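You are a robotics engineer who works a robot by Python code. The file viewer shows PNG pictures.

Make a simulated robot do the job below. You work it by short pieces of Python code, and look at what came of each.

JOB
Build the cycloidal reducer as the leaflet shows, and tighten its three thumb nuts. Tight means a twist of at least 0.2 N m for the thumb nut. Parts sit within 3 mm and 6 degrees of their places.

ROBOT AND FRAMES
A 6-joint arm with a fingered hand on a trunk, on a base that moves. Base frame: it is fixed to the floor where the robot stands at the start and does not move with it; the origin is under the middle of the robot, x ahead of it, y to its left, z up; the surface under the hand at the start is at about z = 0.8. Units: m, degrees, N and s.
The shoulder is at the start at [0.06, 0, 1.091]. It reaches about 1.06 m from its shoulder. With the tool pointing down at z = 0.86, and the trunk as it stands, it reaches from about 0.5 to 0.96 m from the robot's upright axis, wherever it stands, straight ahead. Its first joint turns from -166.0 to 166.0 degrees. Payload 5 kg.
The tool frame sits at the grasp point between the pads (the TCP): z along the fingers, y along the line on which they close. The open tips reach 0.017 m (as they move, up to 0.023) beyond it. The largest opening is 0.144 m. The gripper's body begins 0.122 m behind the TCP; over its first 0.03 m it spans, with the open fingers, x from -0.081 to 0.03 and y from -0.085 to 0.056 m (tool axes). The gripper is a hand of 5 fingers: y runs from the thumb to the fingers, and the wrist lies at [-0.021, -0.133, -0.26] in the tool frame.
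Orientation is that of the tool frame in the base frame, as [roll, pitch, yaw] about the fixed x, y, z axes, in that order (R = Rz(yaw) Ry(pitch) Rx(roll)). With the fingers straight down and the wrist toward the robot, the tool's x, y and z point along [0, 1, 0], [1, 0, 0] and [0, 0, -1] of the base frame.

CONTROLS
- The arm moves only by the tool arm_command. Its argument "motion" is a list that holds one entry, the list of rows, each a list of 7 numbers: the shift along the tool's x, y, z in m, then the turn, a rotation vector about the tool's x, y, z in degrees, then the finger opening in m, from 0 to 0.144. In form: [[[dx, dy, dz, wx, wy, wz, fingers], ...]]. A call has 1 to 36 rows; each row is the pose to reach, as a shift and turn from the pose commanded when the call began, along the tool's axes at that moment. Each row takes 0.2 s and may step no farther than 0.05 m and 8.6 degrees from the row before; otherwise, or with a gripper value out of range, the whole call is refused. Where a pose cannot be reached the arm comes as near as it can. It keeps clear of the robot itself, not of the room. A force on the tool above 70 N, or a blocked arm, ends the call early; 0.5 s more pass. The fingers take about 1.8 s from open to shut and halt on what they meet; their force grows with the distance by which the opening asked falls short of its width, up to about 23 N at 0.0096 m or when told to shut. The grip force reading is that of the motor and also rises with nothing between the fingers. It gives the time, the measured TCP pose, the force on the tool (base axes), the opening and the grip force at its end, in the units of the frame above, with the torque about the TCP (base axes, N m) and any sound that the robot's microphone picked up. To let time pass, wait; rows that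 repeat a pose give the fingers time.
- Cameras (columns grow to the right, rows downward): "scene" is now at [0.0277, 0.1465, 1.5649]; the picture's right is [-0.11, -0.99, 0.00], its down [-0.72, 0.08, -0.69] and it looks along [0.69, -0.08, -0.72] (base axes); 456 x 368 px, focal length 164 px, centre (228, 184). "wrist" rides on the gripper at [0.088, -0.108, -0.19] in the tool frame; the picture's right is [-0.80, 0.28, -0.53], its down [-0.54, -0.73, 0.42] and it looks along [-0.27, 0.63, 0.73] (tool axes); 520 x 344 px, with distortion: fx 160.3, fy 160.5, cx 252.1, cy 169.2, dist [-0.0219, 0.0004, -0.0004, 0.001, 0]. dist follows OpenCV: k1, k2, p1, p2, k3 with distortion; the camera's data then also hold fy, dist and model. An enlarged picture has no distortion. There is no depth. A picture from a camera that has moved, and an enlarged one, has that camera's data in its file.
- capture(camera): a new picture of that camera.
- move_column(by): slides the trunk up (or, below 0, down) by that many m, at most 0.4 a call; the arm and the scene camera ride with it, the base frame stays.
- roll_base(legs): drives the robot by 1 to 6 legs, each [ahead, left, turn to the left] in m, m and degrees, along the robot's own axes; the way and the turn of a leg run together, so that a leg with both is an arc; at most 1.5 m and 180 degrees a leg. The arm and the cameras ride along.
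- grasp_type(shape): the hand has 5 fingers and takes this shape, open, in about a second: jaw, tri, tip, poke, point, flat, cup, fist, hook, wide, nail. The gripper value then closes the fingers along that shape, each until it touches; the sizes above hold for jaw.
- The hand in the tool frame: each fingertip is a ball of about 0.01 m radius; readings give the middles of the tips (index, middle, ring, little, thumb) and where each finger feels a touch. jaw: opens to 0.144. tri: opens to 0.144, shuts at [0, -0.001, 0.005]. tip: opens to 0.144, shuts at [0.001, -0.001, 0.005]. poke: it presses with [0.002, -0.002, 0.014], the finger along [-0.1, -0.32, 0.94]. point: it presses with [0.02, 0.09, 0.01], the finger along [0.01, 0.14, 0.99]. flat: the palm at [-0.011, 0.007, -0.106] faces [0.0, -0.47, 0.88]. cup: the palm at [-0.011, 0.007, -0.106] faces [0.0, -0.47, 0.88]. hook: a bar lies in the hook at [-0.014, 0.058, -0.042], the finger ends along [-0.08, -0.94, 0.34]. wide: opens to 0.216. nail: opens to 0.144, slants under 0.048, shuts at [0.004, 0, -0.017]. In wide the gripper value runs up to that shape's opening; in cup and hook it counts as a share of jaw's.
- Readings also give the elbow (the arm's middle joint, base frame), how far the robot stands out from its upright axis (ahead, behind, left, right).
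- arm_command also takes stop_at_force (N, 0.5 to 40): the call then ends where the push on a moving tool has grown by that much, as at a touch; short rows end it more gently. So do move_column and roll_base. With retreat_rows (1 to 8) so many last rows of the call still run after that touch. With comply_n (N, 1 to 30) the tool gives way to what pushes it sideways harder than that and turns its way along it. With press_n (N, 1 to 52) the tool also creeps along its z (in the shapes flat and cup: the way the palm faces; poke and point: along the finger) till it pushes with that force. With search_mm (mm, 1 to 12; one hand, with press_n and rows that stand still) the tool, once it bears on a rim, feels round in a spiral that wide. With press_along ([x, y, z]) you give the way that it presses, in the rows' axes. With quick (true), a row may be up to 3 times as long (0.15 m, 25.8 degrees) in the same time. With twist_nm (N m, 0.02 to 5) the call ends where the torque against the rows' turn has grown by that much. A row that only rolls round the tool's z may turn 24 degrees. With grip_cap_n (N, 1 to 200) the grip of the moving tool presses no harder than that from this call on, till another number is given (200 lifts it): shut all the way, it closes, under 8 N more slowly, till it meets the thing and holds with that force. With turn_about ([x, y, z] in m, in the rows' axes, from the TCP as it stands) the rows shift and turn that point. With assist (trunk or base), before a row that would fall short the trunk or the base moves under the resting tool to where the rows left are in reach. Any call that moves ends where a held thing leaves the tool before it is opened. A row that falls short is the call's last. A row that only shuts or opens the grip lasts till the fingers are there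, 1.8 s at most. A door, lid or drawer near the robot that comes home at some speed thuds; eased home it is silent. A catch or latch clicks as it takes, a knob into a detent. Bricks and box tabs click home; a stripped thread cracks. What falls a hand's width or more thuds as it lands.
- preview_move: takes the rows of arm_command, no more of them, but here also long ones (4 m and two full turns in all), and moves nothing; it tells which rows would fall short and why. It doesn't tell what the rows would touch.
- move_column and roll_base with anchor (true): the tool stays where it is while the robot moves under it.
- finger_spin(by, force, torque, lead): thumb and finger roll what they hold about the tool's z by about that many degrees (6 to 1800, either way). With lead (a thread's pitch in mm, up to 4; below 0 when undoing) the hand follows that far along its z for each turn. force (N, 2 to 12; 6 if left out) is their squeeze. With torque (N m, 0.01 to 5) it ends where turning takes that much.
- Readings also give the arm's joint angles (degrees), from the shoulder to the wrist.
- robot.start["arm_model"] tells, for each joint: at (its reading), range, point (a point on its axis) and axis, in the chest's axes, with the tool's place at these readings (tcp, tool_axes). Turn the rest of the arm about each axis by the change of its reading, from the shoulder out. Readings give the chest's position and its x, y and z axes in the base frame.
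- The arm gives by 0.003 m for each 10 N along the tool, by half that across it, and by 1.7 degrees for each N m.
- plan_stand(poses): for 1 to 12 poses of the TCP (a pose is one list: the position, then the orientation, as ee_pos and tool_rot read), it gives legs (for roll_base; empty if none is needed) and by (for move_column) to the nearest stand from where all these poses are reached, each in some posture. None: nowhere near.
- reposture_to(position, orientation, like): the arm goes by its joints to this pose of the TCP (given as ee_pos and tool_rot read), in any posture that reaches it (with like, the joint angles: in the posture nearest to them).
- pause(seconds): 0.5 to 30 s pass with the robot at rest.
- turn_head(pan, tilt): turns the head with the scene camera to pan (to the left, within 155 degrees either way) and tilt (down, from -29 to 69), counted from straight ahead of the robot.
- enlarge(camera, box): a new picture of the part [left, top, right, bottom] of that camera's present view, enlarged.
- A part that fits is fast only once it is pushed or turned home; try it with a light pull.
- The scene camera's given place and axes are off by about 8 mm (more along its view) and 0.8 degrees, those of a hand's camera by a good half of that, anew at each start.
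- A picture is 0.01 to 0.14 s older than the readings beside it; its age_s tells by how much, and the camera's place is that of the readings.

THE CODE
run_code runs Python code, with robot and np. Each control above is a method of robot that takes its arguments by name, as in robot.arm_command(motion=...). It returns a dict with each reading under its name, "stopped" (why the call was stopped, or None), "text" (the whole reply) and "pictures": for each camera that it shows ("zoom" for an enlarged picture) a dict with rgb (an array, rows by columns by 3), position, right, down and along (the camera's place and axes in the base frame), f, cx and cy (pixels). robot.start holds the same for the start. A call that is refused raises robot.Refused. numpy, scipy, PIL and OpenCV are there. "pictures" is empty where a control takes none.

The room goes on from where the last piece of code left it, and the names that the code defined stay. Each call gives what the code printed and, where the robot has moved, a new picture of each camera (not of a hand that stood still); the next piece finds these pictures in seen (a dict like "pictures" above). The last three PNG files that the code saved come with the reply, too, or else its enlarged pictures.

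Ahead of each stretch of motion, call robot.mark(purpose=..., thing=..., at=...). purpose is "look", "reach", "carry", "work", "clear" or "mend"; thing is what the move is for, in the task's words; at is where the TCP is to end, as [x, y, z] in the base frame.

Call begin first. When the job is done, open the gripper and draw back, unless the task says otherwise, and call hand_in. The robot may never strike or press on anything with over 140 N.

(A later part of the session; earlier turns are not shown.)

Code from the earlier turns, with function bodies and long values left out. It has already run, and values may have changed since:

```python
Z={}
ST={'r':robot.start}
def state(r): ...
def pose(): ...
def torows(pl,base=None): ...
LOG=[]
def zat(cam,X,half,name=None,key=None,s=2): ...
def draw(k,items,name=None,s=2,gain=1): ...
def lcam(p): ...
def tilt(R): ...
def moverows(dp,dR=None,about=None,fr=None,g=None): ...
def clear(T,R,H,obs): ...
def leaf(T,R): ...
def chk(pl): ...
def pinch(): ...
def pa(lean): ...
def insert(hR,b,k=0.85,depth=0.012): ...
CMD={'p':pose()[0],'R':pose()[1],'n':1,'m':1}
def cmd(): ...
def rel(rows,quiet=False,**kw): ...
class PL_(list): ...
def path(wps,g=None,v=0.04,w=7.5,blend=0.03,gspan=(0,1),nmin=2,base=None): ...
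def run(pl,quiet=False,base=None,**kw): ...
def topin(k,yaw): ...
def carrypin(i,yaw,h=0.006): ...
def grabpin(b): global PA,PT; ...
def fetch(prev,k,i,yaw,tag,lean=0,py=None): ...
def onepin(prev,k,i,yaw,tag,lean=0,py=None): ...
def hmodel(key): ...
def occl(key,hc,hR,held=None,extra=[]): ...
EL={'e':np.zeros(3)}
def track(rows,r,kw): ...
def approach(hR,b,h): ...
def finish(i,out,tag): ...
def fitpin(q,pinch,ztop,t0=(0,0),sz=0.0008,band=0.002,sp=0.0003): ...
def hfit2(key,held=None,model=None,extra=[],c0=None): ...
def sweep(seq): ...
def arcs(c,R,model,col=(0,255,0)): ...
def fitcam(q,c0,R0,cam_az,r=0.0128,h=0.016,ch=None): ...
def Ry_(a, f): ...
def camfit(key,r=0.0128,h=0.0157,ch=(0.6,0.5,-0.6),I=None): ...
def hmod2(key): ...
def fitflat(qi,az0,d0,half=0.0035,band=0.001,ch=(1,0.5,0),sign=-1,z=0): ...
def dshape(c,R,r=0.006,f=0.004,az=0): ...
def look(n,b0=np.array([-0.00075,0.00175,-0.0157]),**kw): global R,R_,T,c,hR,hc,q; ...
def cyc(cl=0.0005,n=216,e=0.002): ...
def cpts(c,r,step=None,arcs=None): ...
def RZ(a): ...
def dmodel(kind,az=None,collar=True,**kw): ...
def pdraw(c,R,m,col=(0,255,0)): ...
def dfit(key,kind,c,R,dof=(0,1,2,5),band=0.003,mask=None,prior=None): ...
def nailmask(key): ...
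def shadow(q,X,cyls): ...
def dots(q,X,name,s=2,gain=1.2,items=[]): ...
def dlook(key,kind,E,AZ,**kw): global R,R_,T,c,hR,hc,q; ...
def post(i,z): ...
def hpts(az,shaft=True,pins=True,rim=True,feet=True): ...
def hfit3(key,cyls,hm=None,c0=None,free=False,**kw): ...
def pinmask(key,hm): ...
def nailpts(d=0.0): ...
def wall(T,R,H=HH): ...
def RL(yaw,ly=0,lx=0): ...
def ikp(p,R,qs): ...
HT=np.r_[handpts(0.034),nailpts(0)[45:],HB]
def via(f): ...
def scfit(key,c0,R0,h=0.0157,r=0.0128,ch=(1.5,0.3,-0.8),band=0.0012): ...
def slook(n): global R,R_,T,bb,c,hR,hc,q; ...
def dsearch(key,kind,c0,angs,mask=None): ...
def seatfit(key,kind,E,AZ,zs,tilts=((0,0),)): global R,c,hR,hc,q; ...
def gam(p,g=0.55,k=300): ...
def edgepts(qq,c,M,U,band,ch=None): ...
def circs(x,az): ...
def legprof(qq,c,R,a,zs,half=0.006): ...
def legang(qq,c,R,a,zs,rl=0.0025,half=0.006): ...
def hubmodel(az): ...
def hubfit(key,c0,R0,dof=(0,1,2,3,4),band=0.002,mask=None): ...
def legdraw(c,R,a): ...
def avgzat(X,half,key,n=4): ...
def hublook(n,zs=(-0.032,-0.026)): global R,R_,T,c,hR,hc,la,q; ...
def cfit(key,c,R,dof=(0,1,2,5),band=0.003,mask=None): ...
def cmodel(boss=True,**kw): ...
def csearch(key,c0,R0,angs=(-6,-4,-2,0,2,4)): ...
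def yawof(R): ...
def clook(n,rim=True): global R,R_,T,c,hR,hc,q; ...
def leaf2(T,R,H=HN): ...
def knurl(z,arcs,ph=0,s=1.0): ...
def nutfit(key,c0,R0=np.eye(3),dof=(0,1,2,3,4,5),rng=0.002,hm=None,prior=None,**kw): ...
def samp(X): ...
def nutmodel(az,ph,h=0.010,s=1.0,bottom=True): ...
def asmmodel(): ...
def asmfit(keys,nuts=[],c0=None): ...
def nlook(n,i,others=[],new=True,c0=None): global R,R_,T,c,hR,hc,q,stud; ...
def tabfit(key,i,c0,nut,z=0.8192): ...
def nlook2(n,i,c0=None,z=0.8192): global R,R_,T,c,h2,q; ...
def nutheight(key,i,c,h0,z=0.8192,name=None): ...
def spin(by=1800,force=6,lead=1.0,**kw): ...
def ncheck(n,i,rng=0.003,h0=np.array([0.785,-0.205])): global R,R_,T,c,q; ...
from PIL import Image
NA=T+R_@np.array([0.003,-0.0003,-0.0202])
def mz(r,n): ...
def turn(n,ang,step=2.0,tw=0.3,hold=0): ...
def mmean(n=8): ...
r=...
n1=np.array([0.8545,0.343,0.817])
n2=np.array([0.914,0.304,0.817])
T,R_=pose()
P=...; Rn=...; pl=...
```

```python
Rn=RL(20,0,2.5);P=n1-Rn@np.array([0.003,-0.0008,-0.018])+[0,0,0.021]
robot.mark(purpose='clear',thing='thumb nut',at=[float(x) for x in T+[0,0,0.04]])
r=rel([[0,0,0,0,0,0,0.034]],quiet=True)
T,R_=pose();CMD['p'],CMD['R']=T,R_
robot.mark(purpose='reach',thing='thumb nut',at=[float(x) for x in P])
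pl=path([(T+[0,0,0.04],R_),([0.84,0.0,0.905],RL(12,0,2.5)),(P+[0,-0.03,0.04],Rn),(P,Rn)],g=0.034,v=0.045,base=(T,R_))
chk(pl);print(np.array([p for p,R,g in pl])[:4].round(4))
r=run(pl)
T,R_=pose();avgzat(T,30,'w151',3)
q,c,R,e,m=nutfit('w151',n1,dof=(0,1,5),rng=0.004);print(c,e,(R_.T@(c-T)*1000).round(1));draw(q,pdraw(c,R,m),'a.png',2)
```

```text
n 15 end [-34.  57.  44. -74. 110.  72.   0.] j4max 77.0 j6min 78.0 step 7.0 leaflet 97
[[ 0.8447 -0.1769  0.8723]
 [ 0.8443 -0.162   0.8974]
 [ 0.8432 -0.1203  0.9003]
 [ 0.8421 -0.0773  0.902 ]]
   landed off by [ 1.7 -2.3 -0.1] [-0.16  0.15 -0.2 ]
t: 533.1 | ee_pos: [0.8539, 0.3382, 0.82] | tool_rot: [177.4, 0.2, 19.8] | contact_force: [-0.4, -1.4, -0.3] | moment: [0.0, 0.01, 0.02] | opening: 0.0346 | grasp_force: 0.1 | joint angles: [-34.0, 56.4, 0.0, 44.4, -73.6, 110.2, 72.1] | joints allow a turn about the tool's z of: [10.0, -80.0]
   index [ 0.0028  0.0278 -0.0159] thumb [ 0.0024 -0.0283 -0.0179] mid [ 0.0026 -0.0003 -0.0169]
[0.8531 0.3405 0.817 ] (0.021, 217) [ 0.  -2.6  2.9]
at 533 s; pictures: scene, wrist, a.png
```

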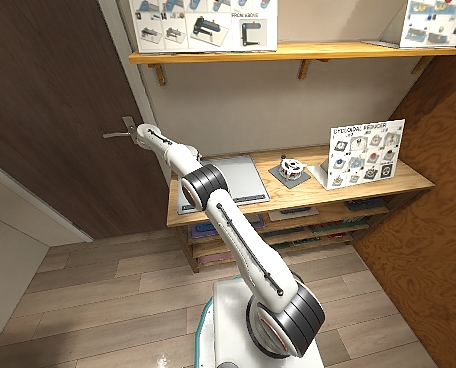

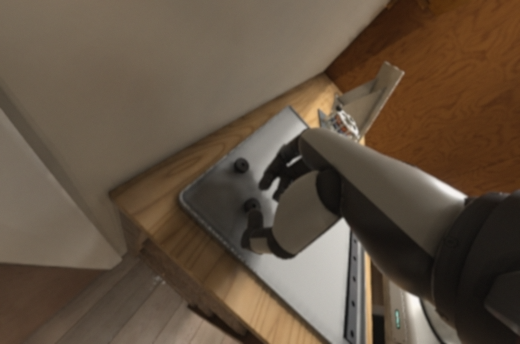

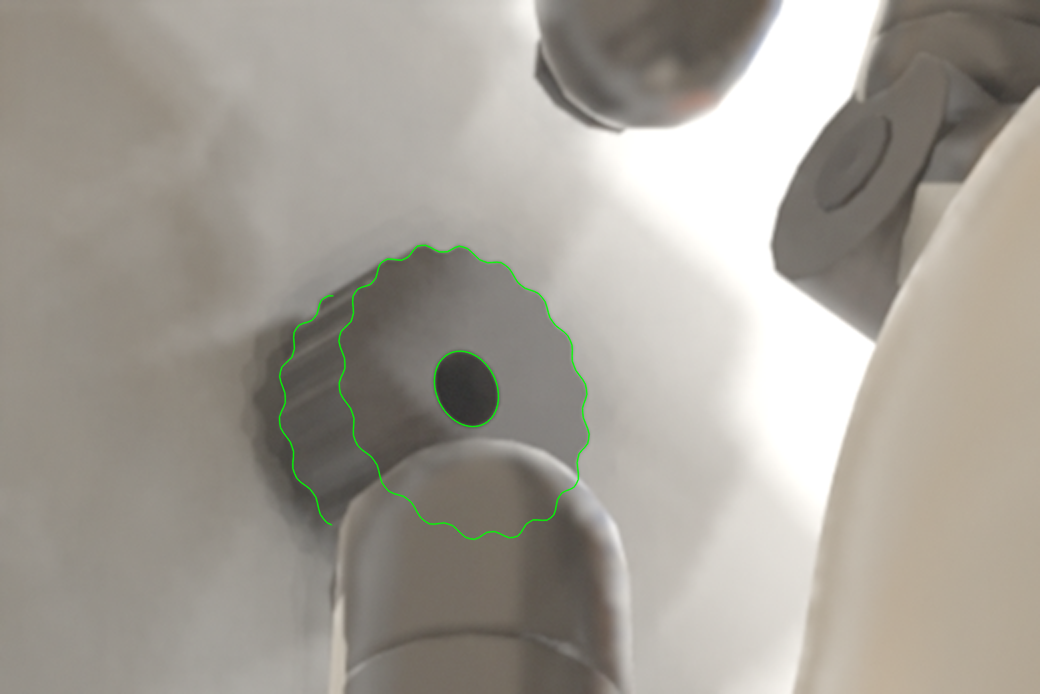

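```python
q2,c2,R2,e2,m2=nutfit('w151',c,dof=(0,1,2,5),rng=0.001);print(c2,e2)
T,R_=pose();goal=c-R_@np.array([0.0033,-0.0008,-0.018]);d=goal-T+0.5*EL['e'];d[2]=0;print(goal,d*1000)
robot.mark(purpose='reach',thing='thumb nut',at=[float(x) for x in goal])
dz=[-0.003,-0.007,-0.011,-0.015,-0.018,-0.020,-0.0215,-0.023];fx=[0.6,1,1,1,1,1,1,1]
r=rel(torows(moverows([d*f+[0,0,z] for f,z in zip(fx,dz)])),stop_at_force=2.0)
T,R_=pose();avgzat(T,30,'w152',3)
q,c,R,e,m=nutfit('w152',c,dof=(0,1,5),rng=0.003);print(c,e,(R_.T@(c-T)*1000).round(1));draw(q,pdraw(c,R,m),'a.png',2)
```

```text
[0.8531 0.3404 0.8169] (0.021, 216)
[0.8505 0.3378 0.7991] [-2.5993 -1.5166  0.    ]
t: 535.5 | ee_pos: [0.8499, 0.3364, 0.7984] | tool_rot: [177.4, 0.2, 19.8] | contact_force: [0.1, 0.5, 0.4] | moment: [0.0, -0.04, 0.01] | opening: 0.0346 | grasp_force: 0.1 | touch: [[0.0079, 0.023, -0.0057], -, -, -, [0.0023, -0.0284, -0.0067]] | joint angles: [-34.1, 56.0, 0.0, 48.1, -71.9, 106.6, 75.9] | joints allow a turn about the tool's z of: [10.0, -80.0] | stopped in row 8: the force on the tool changed by as much as was asked; the commanded pose now lies on the row's line, as far along as the tool got
   index [ 0.0028  0.0278 -0.0159] thumb [ 0.0012 -0.0279 -0.0181] mid [ 0.002  -0.0001 -0.017 ]
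[0.8536 0.3404 0.817 ] (0.028, 283) [  4.8  -1.7 -18.7]
at 536 s; pictures: scene, wrist, a.png
```

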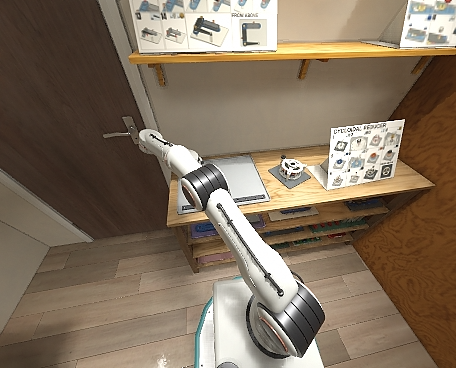

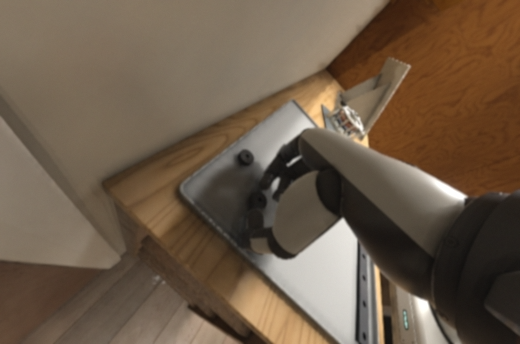

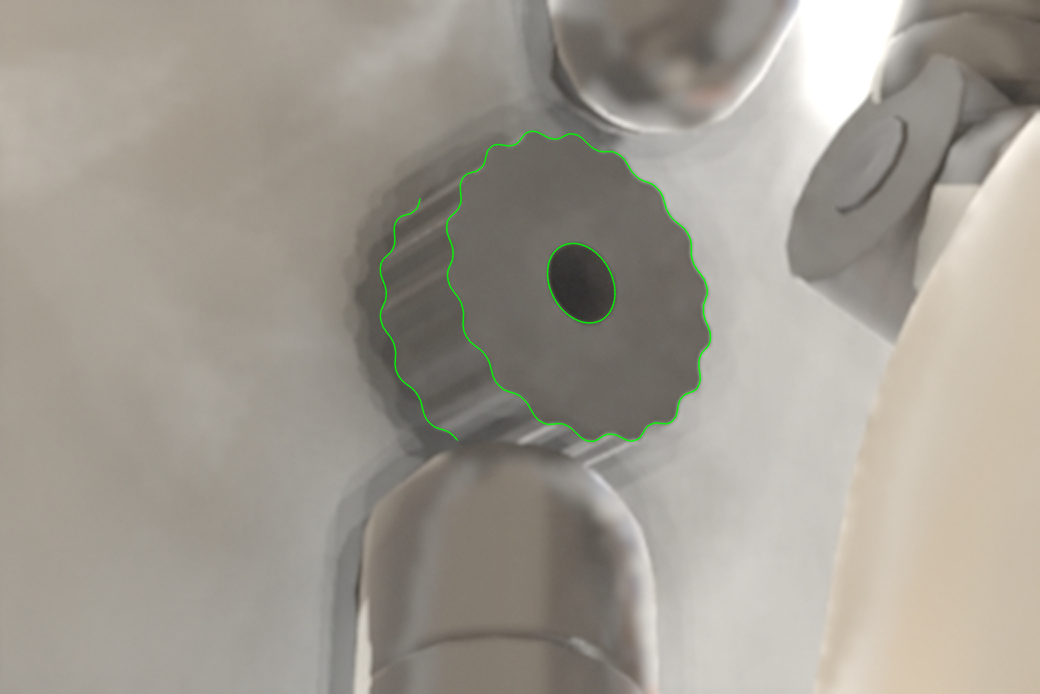

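```python
r=rel([[0.0013,-0.0007,-0.0002,0,0,0,0.030],[0.0013,-0.0007,-0.0002,0,0,0,0.0]],grip_cap_n=8)
if r['grasp_force']<6:
    r=rel([[0,0,0,0,0,0,0.0]],grip_cap_n=8)
T,R_=pose();avgzat(T,30,'w153',3)
q,c,R,e,m=nutfit('w153',c,rng=0.003);print(c,e,tilt(R).round(1),(R_.T@(c-T)*1000).round(1));draw(q,pdraw(c,R,m),'a.png',2)
```

```text
t: 536.8 | ee_pos: [0.8508, 0.3383, 0.7996] | tool_rot: [177.4, 0.2, 19.8] | contact_force: [-0.6, 0.0, 1.5] | moment: [-0.04, 0.0, 0.02] | opening: 0.0226 | grasp_force: 7.8 | touch: [[0.0051, 0.0125, -0.0167], -, -, -, [0.0029, -0.0133, -0.0175]] | joint angles: [-34.1, 56.3, 0.0, 47.5, -72.0, 107.0, 75.6] | joints allow a turn about the tool's z of: [10.0, -80.0]
   index [ 0.0042  0.0197 -0.0166] thumb [ 0.0027 -0.0218 -0.0198] mid [ 0.0034 -0.0011 -0.0182]
[0.8542 0.339  0.8173] (0.018, 192) [-0.5 -0. ] [  3.3   1.3 -17.7]
at 537 s; pictures: scene, wrist, a.png
```

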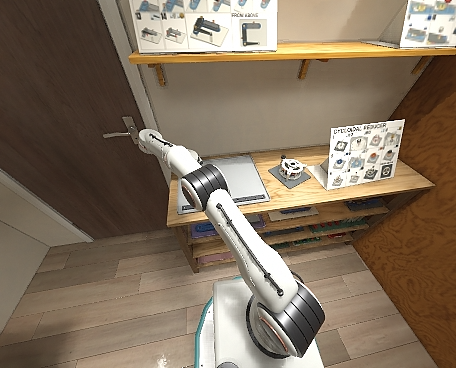

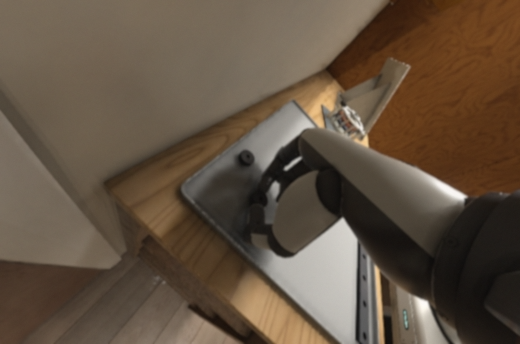

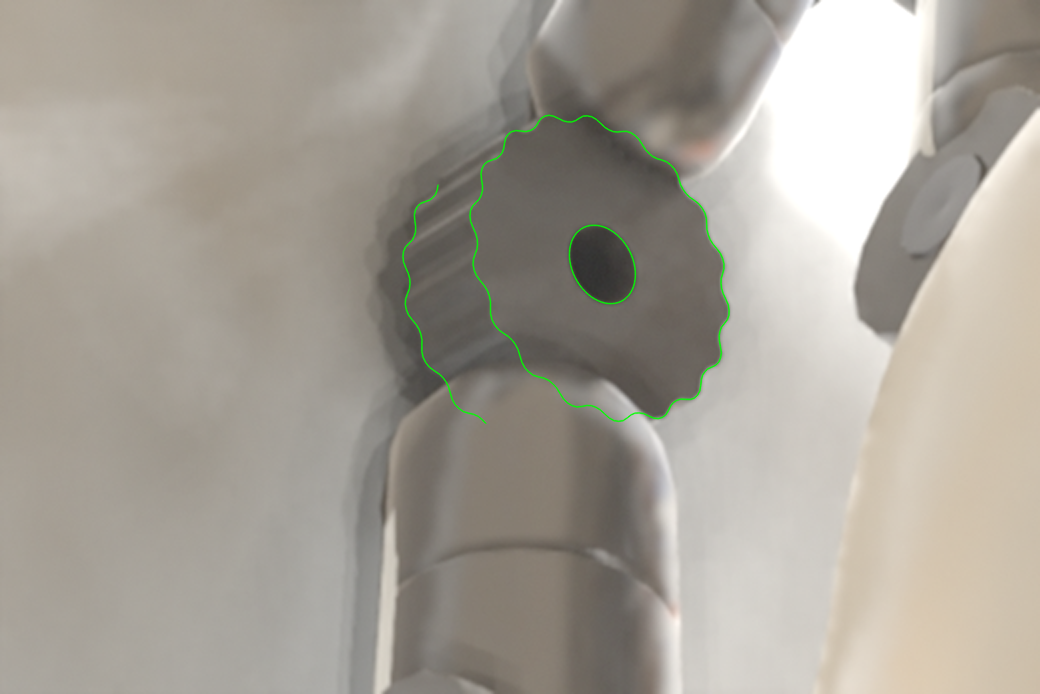

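```python
ks=list(Z.keys());print(ks[-25:])
for k in ks[-25:]:
    if 'tcp' in Z[k]: print(k,Z[k]['tcp'],Z[k]['cam'])
```

```text
['w114b', 'w115a', 's116', 'w117l', 's117l', 'w118a', 's118l', 's118h', 'w118l', 'w119a', 'w120a', 'w121b', 'w121a', 'w122b', 'w123b', 'w124b', 'w124a', 'w125b', 'w126b', 'w127b', 'w146', 'w148', 'w151', 'w152', 'w153']
w114b [ 0.7842 -0.2032  0.8609] wrist
w115a [ 0.7845 -0.203   0.8983] wrist
s116 [ 0.7845 -0.203   0.8983] scene
w117l [ 0.7845 -0.203   0.8983] wrist
s117l [ 0.7845 -0.203   0.8983] scene
w118a [0.8976 0.2082 0.8209] wrist
s118l [0.8976 0.2082 0.8209] scene
s118h [0.8976 0.2082 0.8209] scene
w118l [0.8976 0.2082 0.8209] wrist
w119a [0.8981 0.2112 0.7994] wrist
w120a [0.897  0.2105 0.8213] wrist
w121b [ 0.8456 -0.1777  0.8714] wrist
w121a [ 0.8456 -0.1777  0.8714] wrist
w122b [ 0.8437 -0.179   0.8657] wrist
w123b [ 0.8441 -0.1781  0.8635] wrist
w124b [ 0.8478 -0.1769  0.8579] wrist
w124a [ 0.8478 -0.1769  0.8579] wrist
w125b [ 0.8461 -0.1781  0.8613] wrist
w126b [ 0.8494 -0.1786  0.8606] wrist
w127b [ 0.8462 -0.1793  0.8582] wrist
w146 [ 0.8462 -0.1793  0.8582] wrist
w148 [ 0.8449 -0.1771  0.8581] wrist
w151 [0.8539 0.3382 0.82  ] wrist
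w152 [0.8499 0.3364 0.7984] wrist
w153 [0.8508 0.3383 0.7996] wrist
at 537 s; pictures: none, as the robot has not moved
```

```python
ims=[np.asarray(gam(lcam(k))['rgb']).clip(0,255).astype('uint8') for k in('w120a','w153')]
Image.fromarray(np.concatenate(ims,1)).resize((1560,int(ims[0].shape[0]*1.5))).save('a.png')
```

```text
at 537 s; pictures: a.png
```

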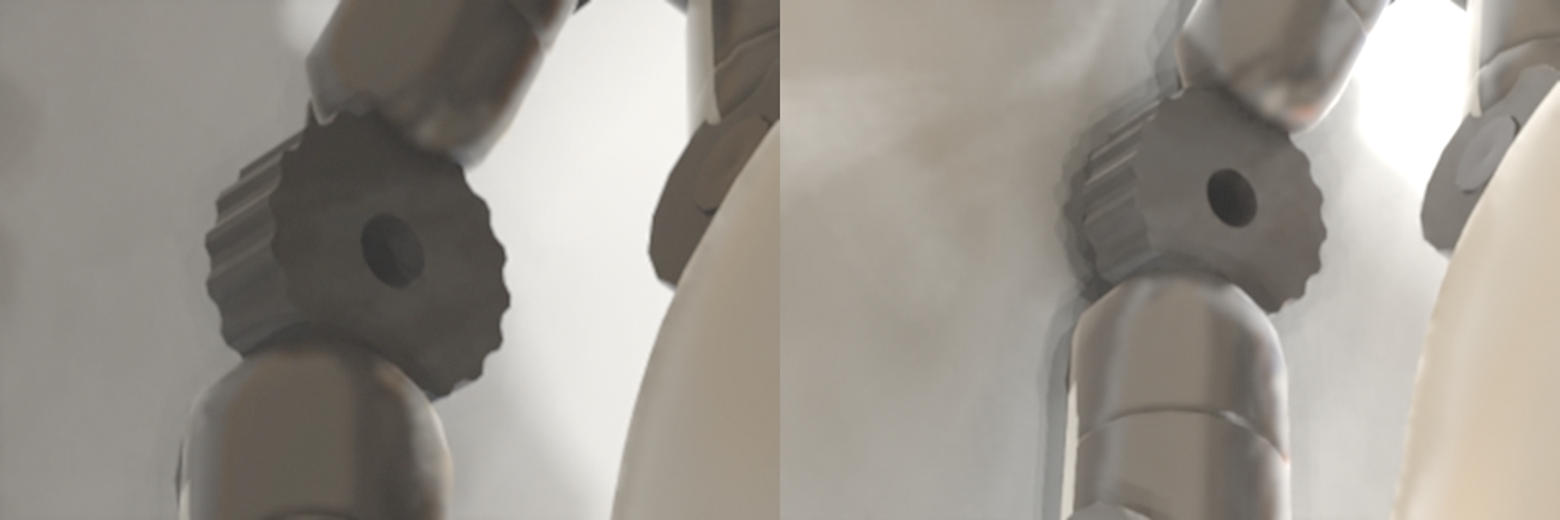

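```python
HC2=np.array([0.7847,-0.2054,0.8192]);SB=HC2+post(1,0.0543)
robot.mark(purpose='carry',thing='thumb nut',at=[float(x) for x in SB])
r=rel(torows(moverows([[0,0,z] for z in(0.005,0.013,0.021)])))
T,R_=pose();avgzat(T,28,'w156',3)
q,c,R,e,m=nutfit('w156',T+R_@np.array([0.0033,0.001,-0.0177]),rng=0.002);print(c,e,tilt(R).round(1),(R_.T@(c-T)*1000).round(1));draw(q,pdraw(c,R,m),'a.png',2)
NI={'c':R_.T@(c-T),'R':R_.T@R}
q0=np.array(ST['r']['joint angles'],float)
for yaw in (0,-10,-20,-35,-50,-60):
    Rn=RL(yaw,0,2.5);P=SB+[0,0,0.018]-Rn@NI['c'];q0,e=ikp(P,Rn,q0);print(yaw,q0.round(0),round(e,2),'leaf',leaf(P,Rn))
```

```text
t: 537.9 | ee_pos: [0.8506, 0.3389, 0.8186] | tool_rot: [177.4, 0.2, 19.8] | contact_force: [0.1, 0.3, -0.4] | moment: [0.03, -0.01, 0.01] | opening: 0.0213 | grasp_force: 8.6 | touch: [[0.0038, 0.0131, -0.0166], -, -, -, [0.0015, -0.0116, -0.0182]] | joint angles: [-34.1, 55.6, 0.0, 45.8, -73.3, 109.6, 72.8] | joints allow a turn about the tool's z of: [10.0, -80.0]
   index [ 0.0044  0.0203 -0.0159] thumb [ 0.0027 -0.0213 -0.0184] mid [ 0.0036 -0.0005 -0.0171]
[0.8537 0.3387 0.8351] (0.012, 194) [ 0.8 -1.1] [  2.8   2.  -16.4]
0 [  9.  17.   0.  99. -66.  76.  80.] 0.0 leaf 116
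-10 [  8.  21.   0.  94. -67.  86.  83.] 0.0 leaf 113
-20 [  8.  25.   0.  88. -68.  95.  85.] 0.0 leaf 111
-35 [  9.  31.   0.  79. -70. 110.  87.] 0.0 leaf 112
-50 [ 10.  38.   0.  69. -73. 125.  88.] 0.0 leaf 118
-60 [ 11.  42.   0.  62. -76. 135.  88.] 0.0 leaf 124
at 538 s; pictures: scene, wrist, a.png
```

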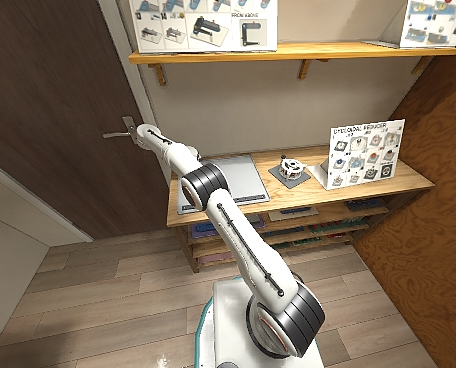

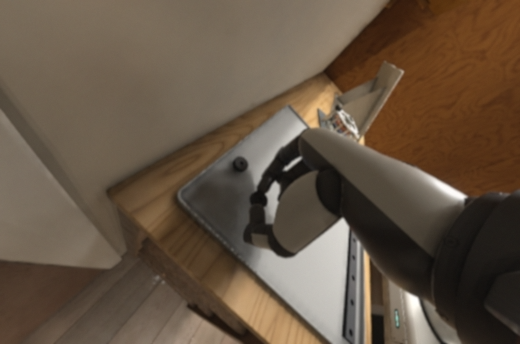

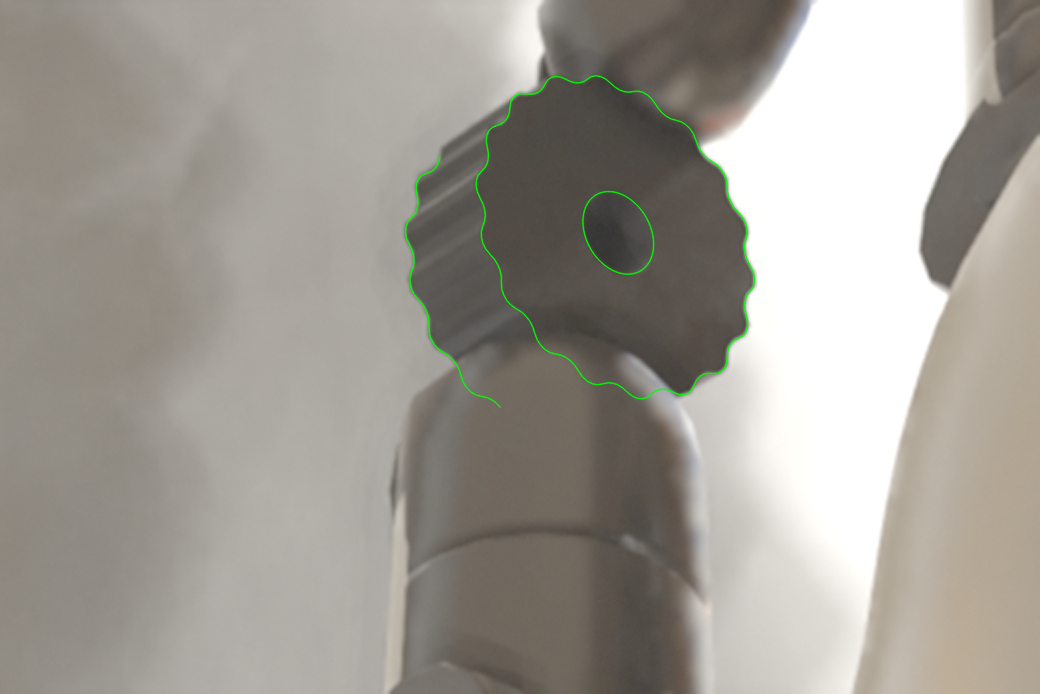

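```python
NI['c']=np.array([0.0034,0.0011,-0.0178])
Rn=RL(-12,0,2.6);P=SB+[0,0,0.0125+0.0055]-Rn@NI['c'];T,R_=pose()
robot.mark(purpose='carry',thing='thumb nut',at=[float(x) for x in P])
pl=path([([0.835,0.29,0.875],RL(17,0,2.6)),([0.75,-0.06,0.905],RL(-9,0,2.6)),(P+[0,0.008,0.025],Rn),(P,Rn)],v=0.04,base=(T,R_))
chk(pl);print(min(wall(p,R,HT) for p,R,g in pl));print(np.array([p for p,R,g in pl]).round(4))
r=run(pl);h2=HC2.copy();nlook2('w157',1)
```

```text
n 16 end [  8.  22.  93. -67.  87.  84.   0.] j4max 93.0 j6min 87.0 step 6.0 leaflet 112
60
[[ 0.8479  0.3306  0.8282]
 [ 0.8406  0.3076  0.8545]
 [ 0.8323  0.2784  0.8747]
 [ 0.8232  0.2413  0.8792]
 [ 0.814   0.2036  0.8824]
 [ 0.8049  0.1659  0.8856]
 [ 0.7957  0.1282  0.8889]
 [ 0.7865  0.0905  0.8921]
 [ 0.7774  0.0528  0.8953]
 [ 0.7682  0.0151  0.8986]
 [ 0.7591 -0.0226  0.9018]
 [ 0.7498 -0.0603  0.9041]
 [ 0.7401 -0.098   0.9025]
 [ 0.7305 -0.1353  0.8998]
 [ 0.7251 -0.1603  0.8847]
 [ 0.7248 -0.1652  0.8737]]
   landed off by [-0.7 -0.2 -0.3] [-0.01  0.25  0.23]
t: 542.0 | ee_pos: [0.725, -0.166, 0.8737] | tool_rot: [177.4, 0.2, -11.7] | contact_force: [0.6, -0.1, -0.6] | moment: [-0.03, -0.01, 0.01] | opening: 0.0205 | grasp_force: 8.0 | touch: [[0.005, 0.0121, -0.0162], -, -, -, [0.0032, -0.0125, -0.0181]] | joint angles: [8.3, 22.0, 0.0, 92.7, -67.0, 87.3, 83.1] | joints allow a turn about the tool's z of: [80.0, -70.0]
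   index [ 0.004   0.0201 -0.0158] thumb [ 0.0043 -0.0225 -0.0182] mid [ 0.0042 -0.0012 -0.017 ]
nut in tool [  3.5   1.8 -15.6] tilt [-0.3  0.2] (0.02, 202) | housing [ 0.7845 -0.2058  0.8192] (0.024, 43) bottom from the stud tip [ 0.43 -1.19  3.86]
at 542 s; pictures: scene, wrist, b.png, a.png
```

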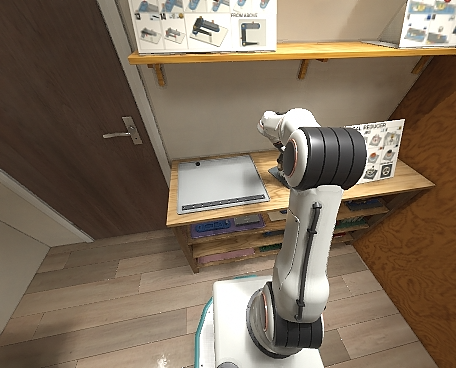

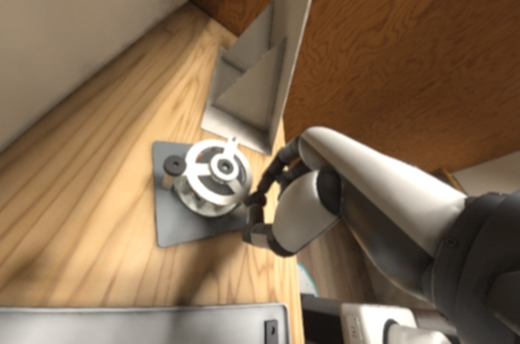

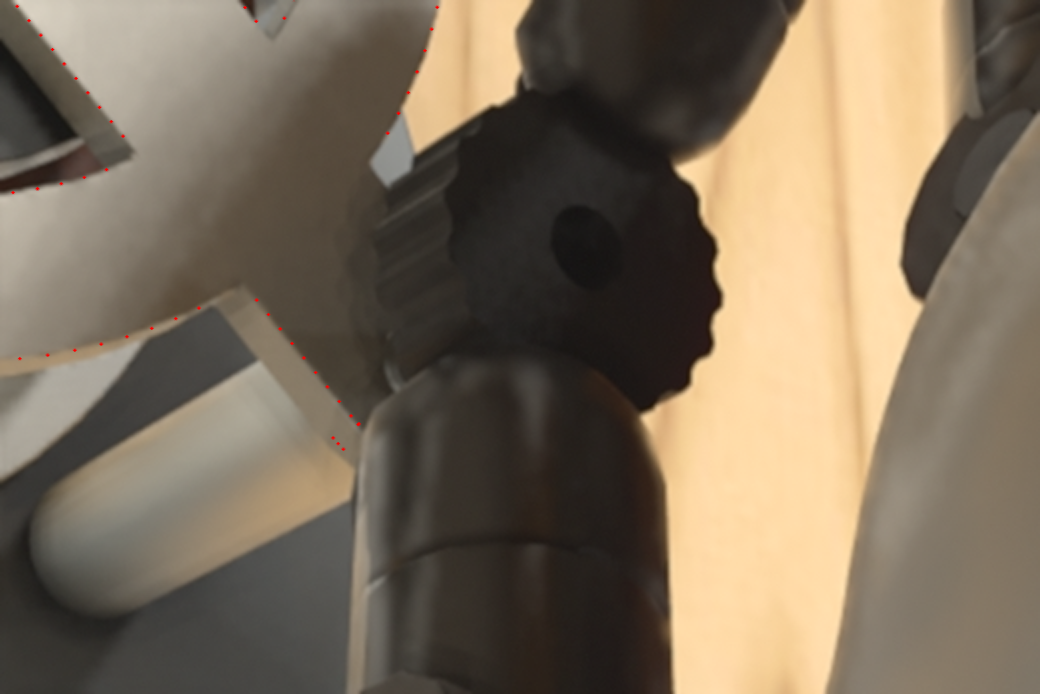

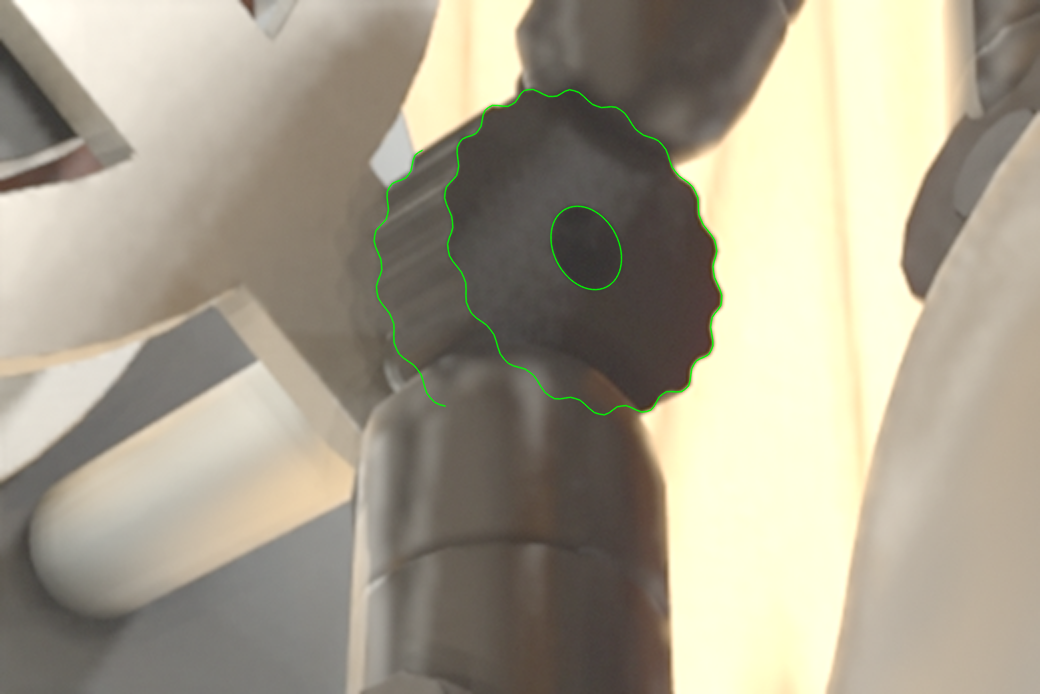

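```python
cn=c.copy();Rnut=R.copy()
zat('wrist',HC2+post(0,0.05),22,'a.png','w158A',2)
avgzat(HC2+[0,0,0.045],80,'w158',3)
```

```text
at 542 s; pictures: a.png
```

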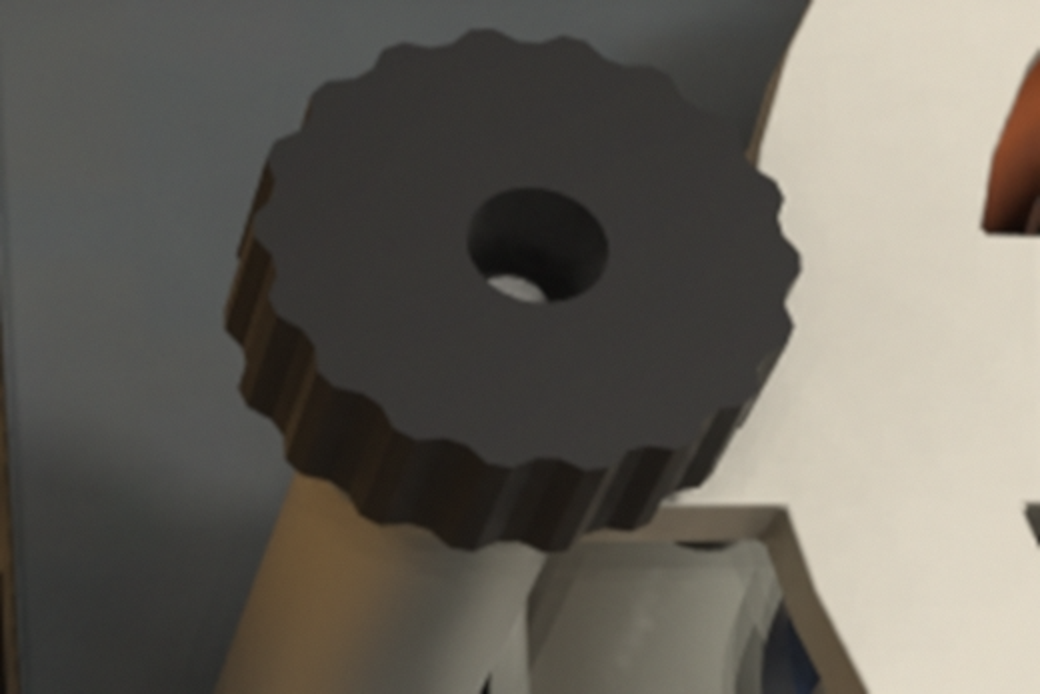

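```python
nA=HC2+post(0,0.0597)
c1,R1,X=asmfit(['w158'],[nA,cn],HC2);dots(lcam('w158'),X,'a.png',gain=1)
T,R_=pose();cB=T+R_@np.array([0.0040,0.0011,-0.0167])
print('offset',((cB-c1-R1@post(1,0.0543))*1000).round(2))
q,cA,RA,e,m=nutfit('w158A',nA,hm=lambda u,X:np.ones(len(X),bool),rng=0.002,dof=(0,1,2,5));print(cA,e,((cA-c1-R1@post(0,0))*1000).round(2))
d=cA-q['position'];s=c1+R1@post(0,0);t=((s-q['position'])[:2]@d[:2])/(d[:2]@d[:2]);Y=q['position']+t*d;print('top by ray',((Y-s)*1000).round(2))
```

```text
assembly [ 0.7852 -0.205   0.8209] -0.49 (0.07, 542) [0.02 0.05 0.07]
offset [ 0.08 -1.79 15.25]
[ 0.8473 -0.1761  0.8799] (0.029, 275) [-0.38 -0.05 59.05]
top by ray [-0.39 -0.01 59.12]
at 542 s; pictures: a.png
```

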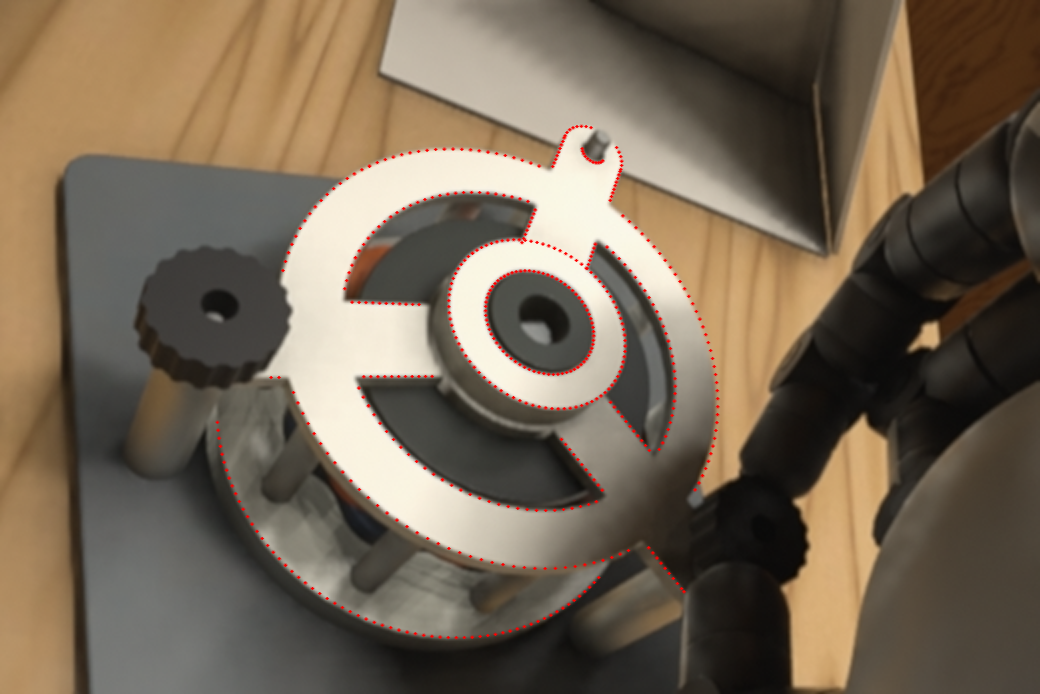

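```python
d=np.array([-0.0009,0.0011,0])
dz=[-0.0008,-0.002,-0.0032,-0.0044,-0.0056,-0.0068,-0.008,-0.009];fx=[0.7]+[1]*7
r=rel(torows(moverows([d*f+[0,0,z] for f,z in zip(fx,dz)])),stop_at_force=1.8)
NI['c']=np.array([0.0038,0.0013,-0.0165]);nlook2('w160',1,z=0.82)
print(nutheight('w160b',1,c,h2,z=0.82))
```

```text
t: 543.8 | ee_pos: [0.7264, -0.1636, 0.8692] | tool_rot: [177.4, 0.2, -11.7] | contact_force: [0.4, 0.3, 0.8] | moment: [0.02, 0.0, 0.01] | opening: 0.0209 | grasp_force: 8.1 | touch: [[0.0052, 0.0127, -0.0164], -, -, -, [0.0035, -0.0133, -0.0177]] | joint angles: [8.1, 22.3, 0.0, 92.9, -67.0, 86.9, 83.8] | joints allow a turn about the tool's z of: [80.0, -70.0] | stopped in row 6: the force on the tool changed by as much as was asked; the commanded pose now lies on the row's line, as far along as the tool got
   index [ 0.004   0.0201 -0.0158] thumb [ 0.0043 -0.0225 -0.0182] mid [ 0.0042 -0.0012 -0.017 ]
nut in tool [  3.5   1.9 -15.7] tilt [ 1.1 -0. ] (0.025, 200) | housing [ 0.7861 -0.2043  0.82  ] (0.019, 36) bottom from the stud tip [-0.06 -0.31 -1.31]
(array([ 0.7861, -0.2043,  0.82  ]), np.float64(65.09), array([ 0.23, -0.25]))
at 544 s; pictures: scene, wrist, b.png, a.png
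```

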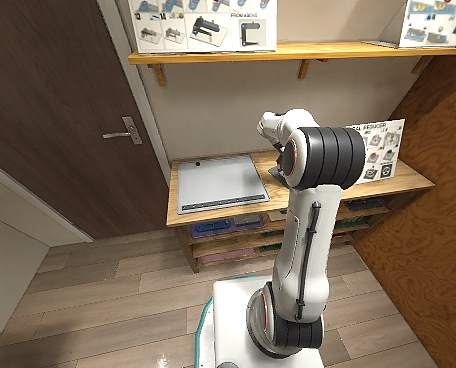

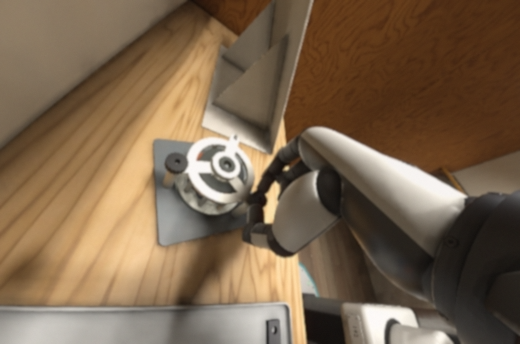

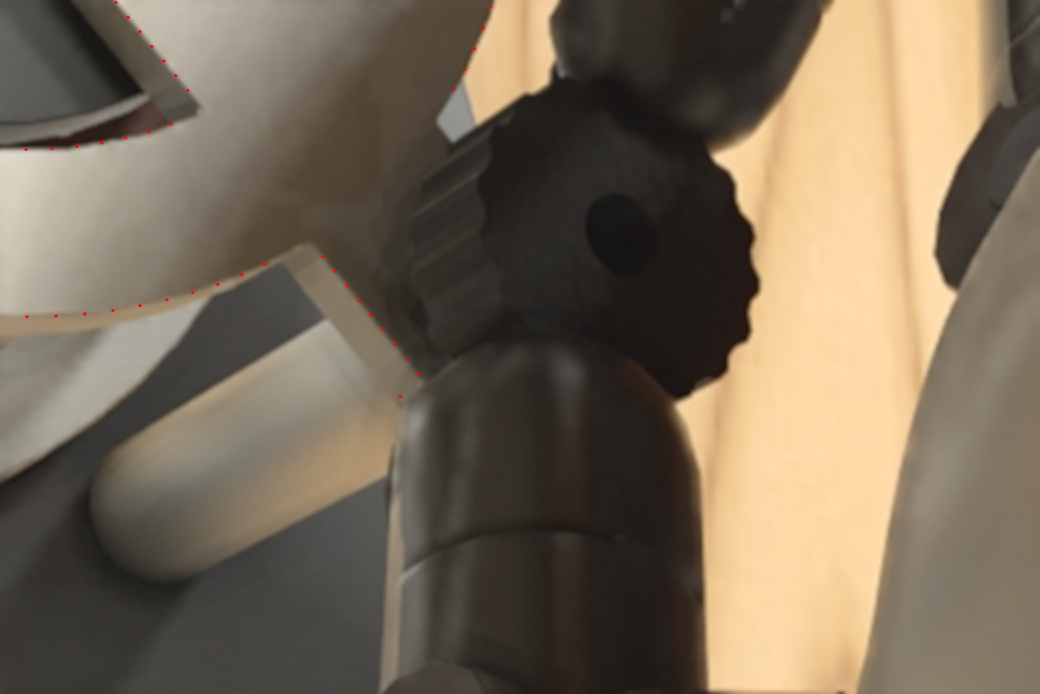

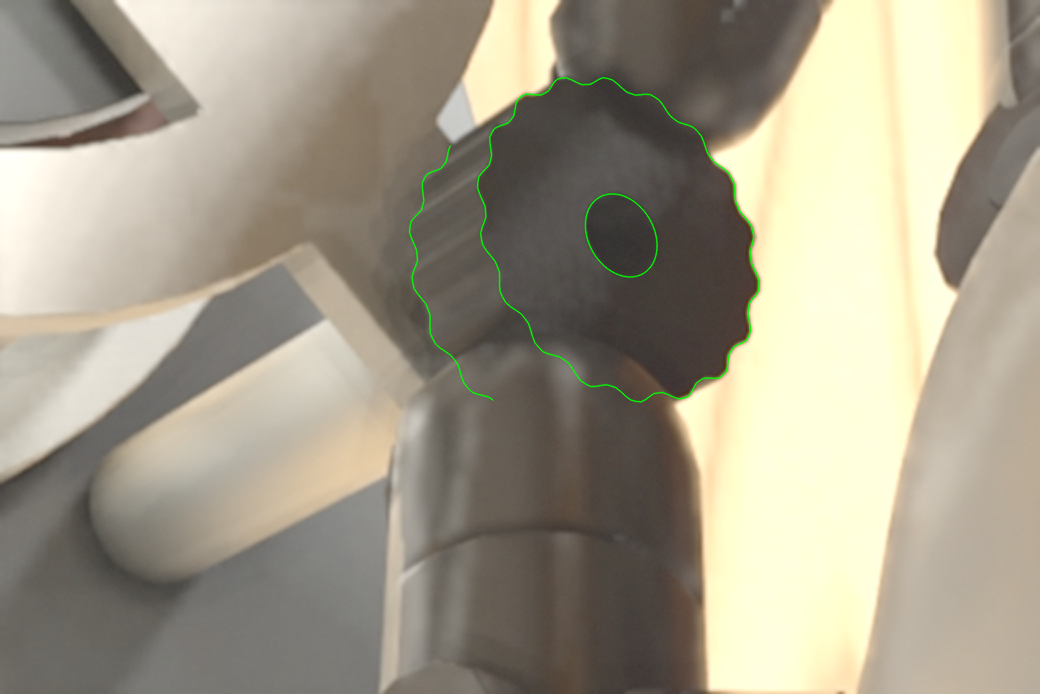

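```python
T,R_=pose();robot.mark(purpose='work',thing='thumb nut',at=[float(x) for x in T-[0,0,0.005]])
r=rel([[0,0,0,0,0,0,0.0]]*2,press_n=2)
r=spin(by=240,force=6,lead=1.5)
NC=np.array([0.003,0.0,-0.0175]);o=ncheck('w161',1)
```

```text
t: 544.4 | ee_pos: [0.7265, -0.1636, 0.8689] | tool_rot: [177.4, 0.2, -11.7] | contact_force: [0.0, -0.2, 1.8] | mean force: [-0.05, -0.12, 0.3] | moment: [0.0, 0.0, 0.02] | opening: 0.0209 | grasp_force: 8.3 | touch: [[0.0048, 0.0131, -0.0171], -, -, -, [0.003, -0.0133, -0.0176]] | joint angles: [8.1, 22.3, 0.0, 93.0, -67.0, 86.9, 83.8] | joints allow a turn about the tool's z of: [80.0, -70.0]
   index [ 0.004   0.0201 -0.0158] thumb [ 0.0043 -0.0225 -0.0182] mid [ 0.0042 -0.0012 -0.017 ]
t: 561.0 | ee_pos: [0.726, -0.1649, 0.8676] | tool_rot: [177.4, 0.2, -11.7] | contact_force: [0.7, -0.1, 0.4] | moment: [0.06, 0.01, 0.04] | opening: 0.0272 | grasp_force: 0.1 | joint angles: [8.1, 22.4, 0.0, 93.0, -66.9, 86.8, 84.0] | fingers rolled: 237.0 | strokes: 8 | stopped: it turns too hard, or the strokes slip, at about 0.02 N m
   index [ 0.0104  0.0246 -0.0157] thumb [-0.0016 -0.0255 -0.018 ] mid [ 0.0044 -0.0004 -0.0168]
nut in tool [-2.9  4.4 -5.5] tilt [-0.3 21.4] knurl 15.399999999999999 (0.055, 182) top (array([ 0.7851, -0.2065,  0.8192]), np.float64(60.18), array([-2.05,  2.38]))
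at 561 s; pictures: scene, wrist, a.png
```

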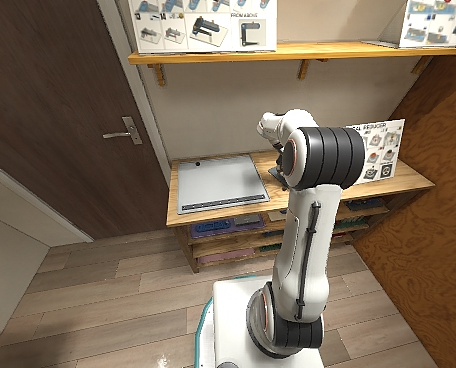

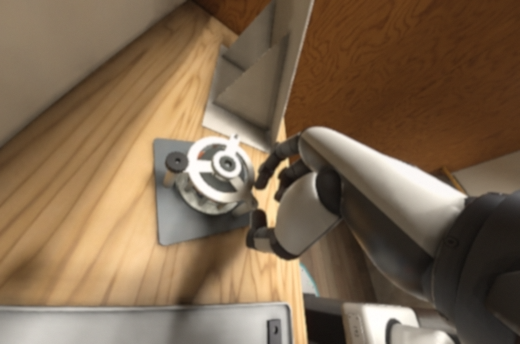

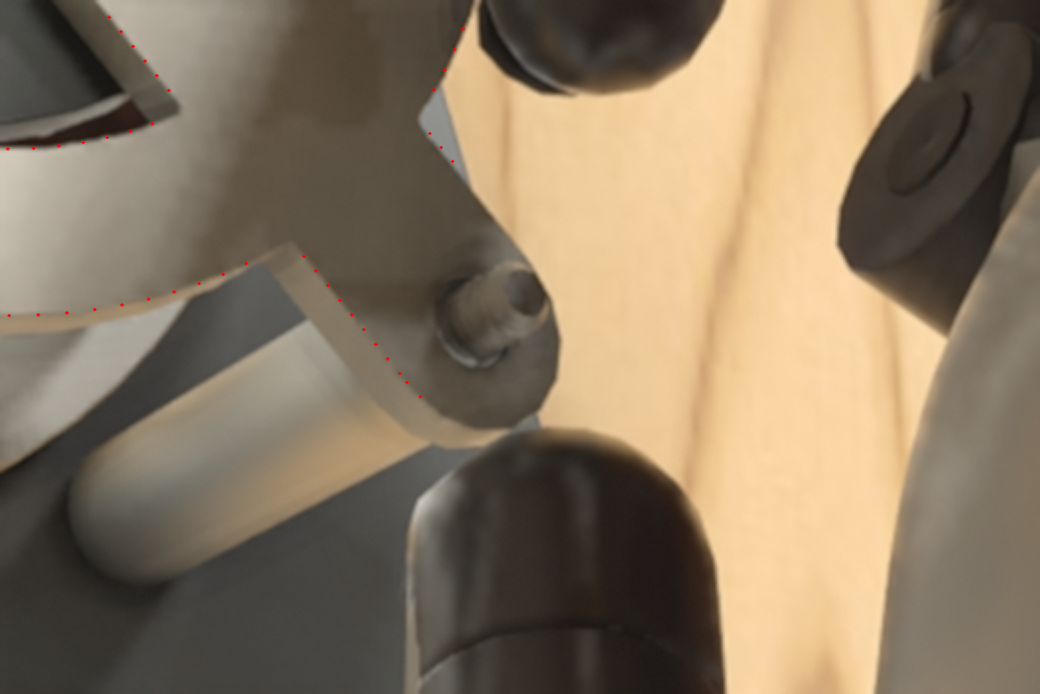

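```python
print(LOG[-1])
zat('wrist',HC2+[-0.03,0.02,0.0],130,'a.png','w162',2)
zat('wrist',SB+[-0.02,0.0,-0.06],60,'b.png','w162b',2)
zat('scene',SB+[0,0.0,-0.06],50,'c.png','s162',2)
```

```text
t: 561.0
ee_pos: [0.726, -0.1649, 0.8676]
tool_rot: [177.4, 0.2, -11.7]
contact_force: [0.7, -0.1, 0.4]
moment: [0.06, 0.01, 0.04]
opening: 0.0272
grasp_force: 0.1
shape: nail
fingertips: [[0.0104, 0.0246, -0.0157], [-0.0123, -0.004, -0.0717], [-0.0347, -0.0091, -0.0841], [-0.0529, -0.0097, -0.0923], [-0.0016, -0.0255, -0.018]]
joint angles: [8.1, 22.4, 0.0, 93.0, -66.9, 86.8, 84.0]
elbow: [0.3523, 0.0368, 1.2628]
trunk travel left (down, up): [-0.36, 0.23]
robot x, y, heading: [0.1216, 0.0624, 0.0]
stands out: [0.737, 0.319, 0.319, 0.319]
chest position: [0.1221, 0.06, 0.9504]
chest axes: [[1.0, 0.0, -0.0012], [0.0, 1.0, 0.0], [0.0012, 0.0, 1.0]]
head pan, tilt: [-6.6, 46.2]
fingers rolled: 237.0
strokes: 8
stopped: it turns too hard, or the strokes slip, at about 0.02 N m
at 561 s; pictures: a.png, b.png, c.png
```

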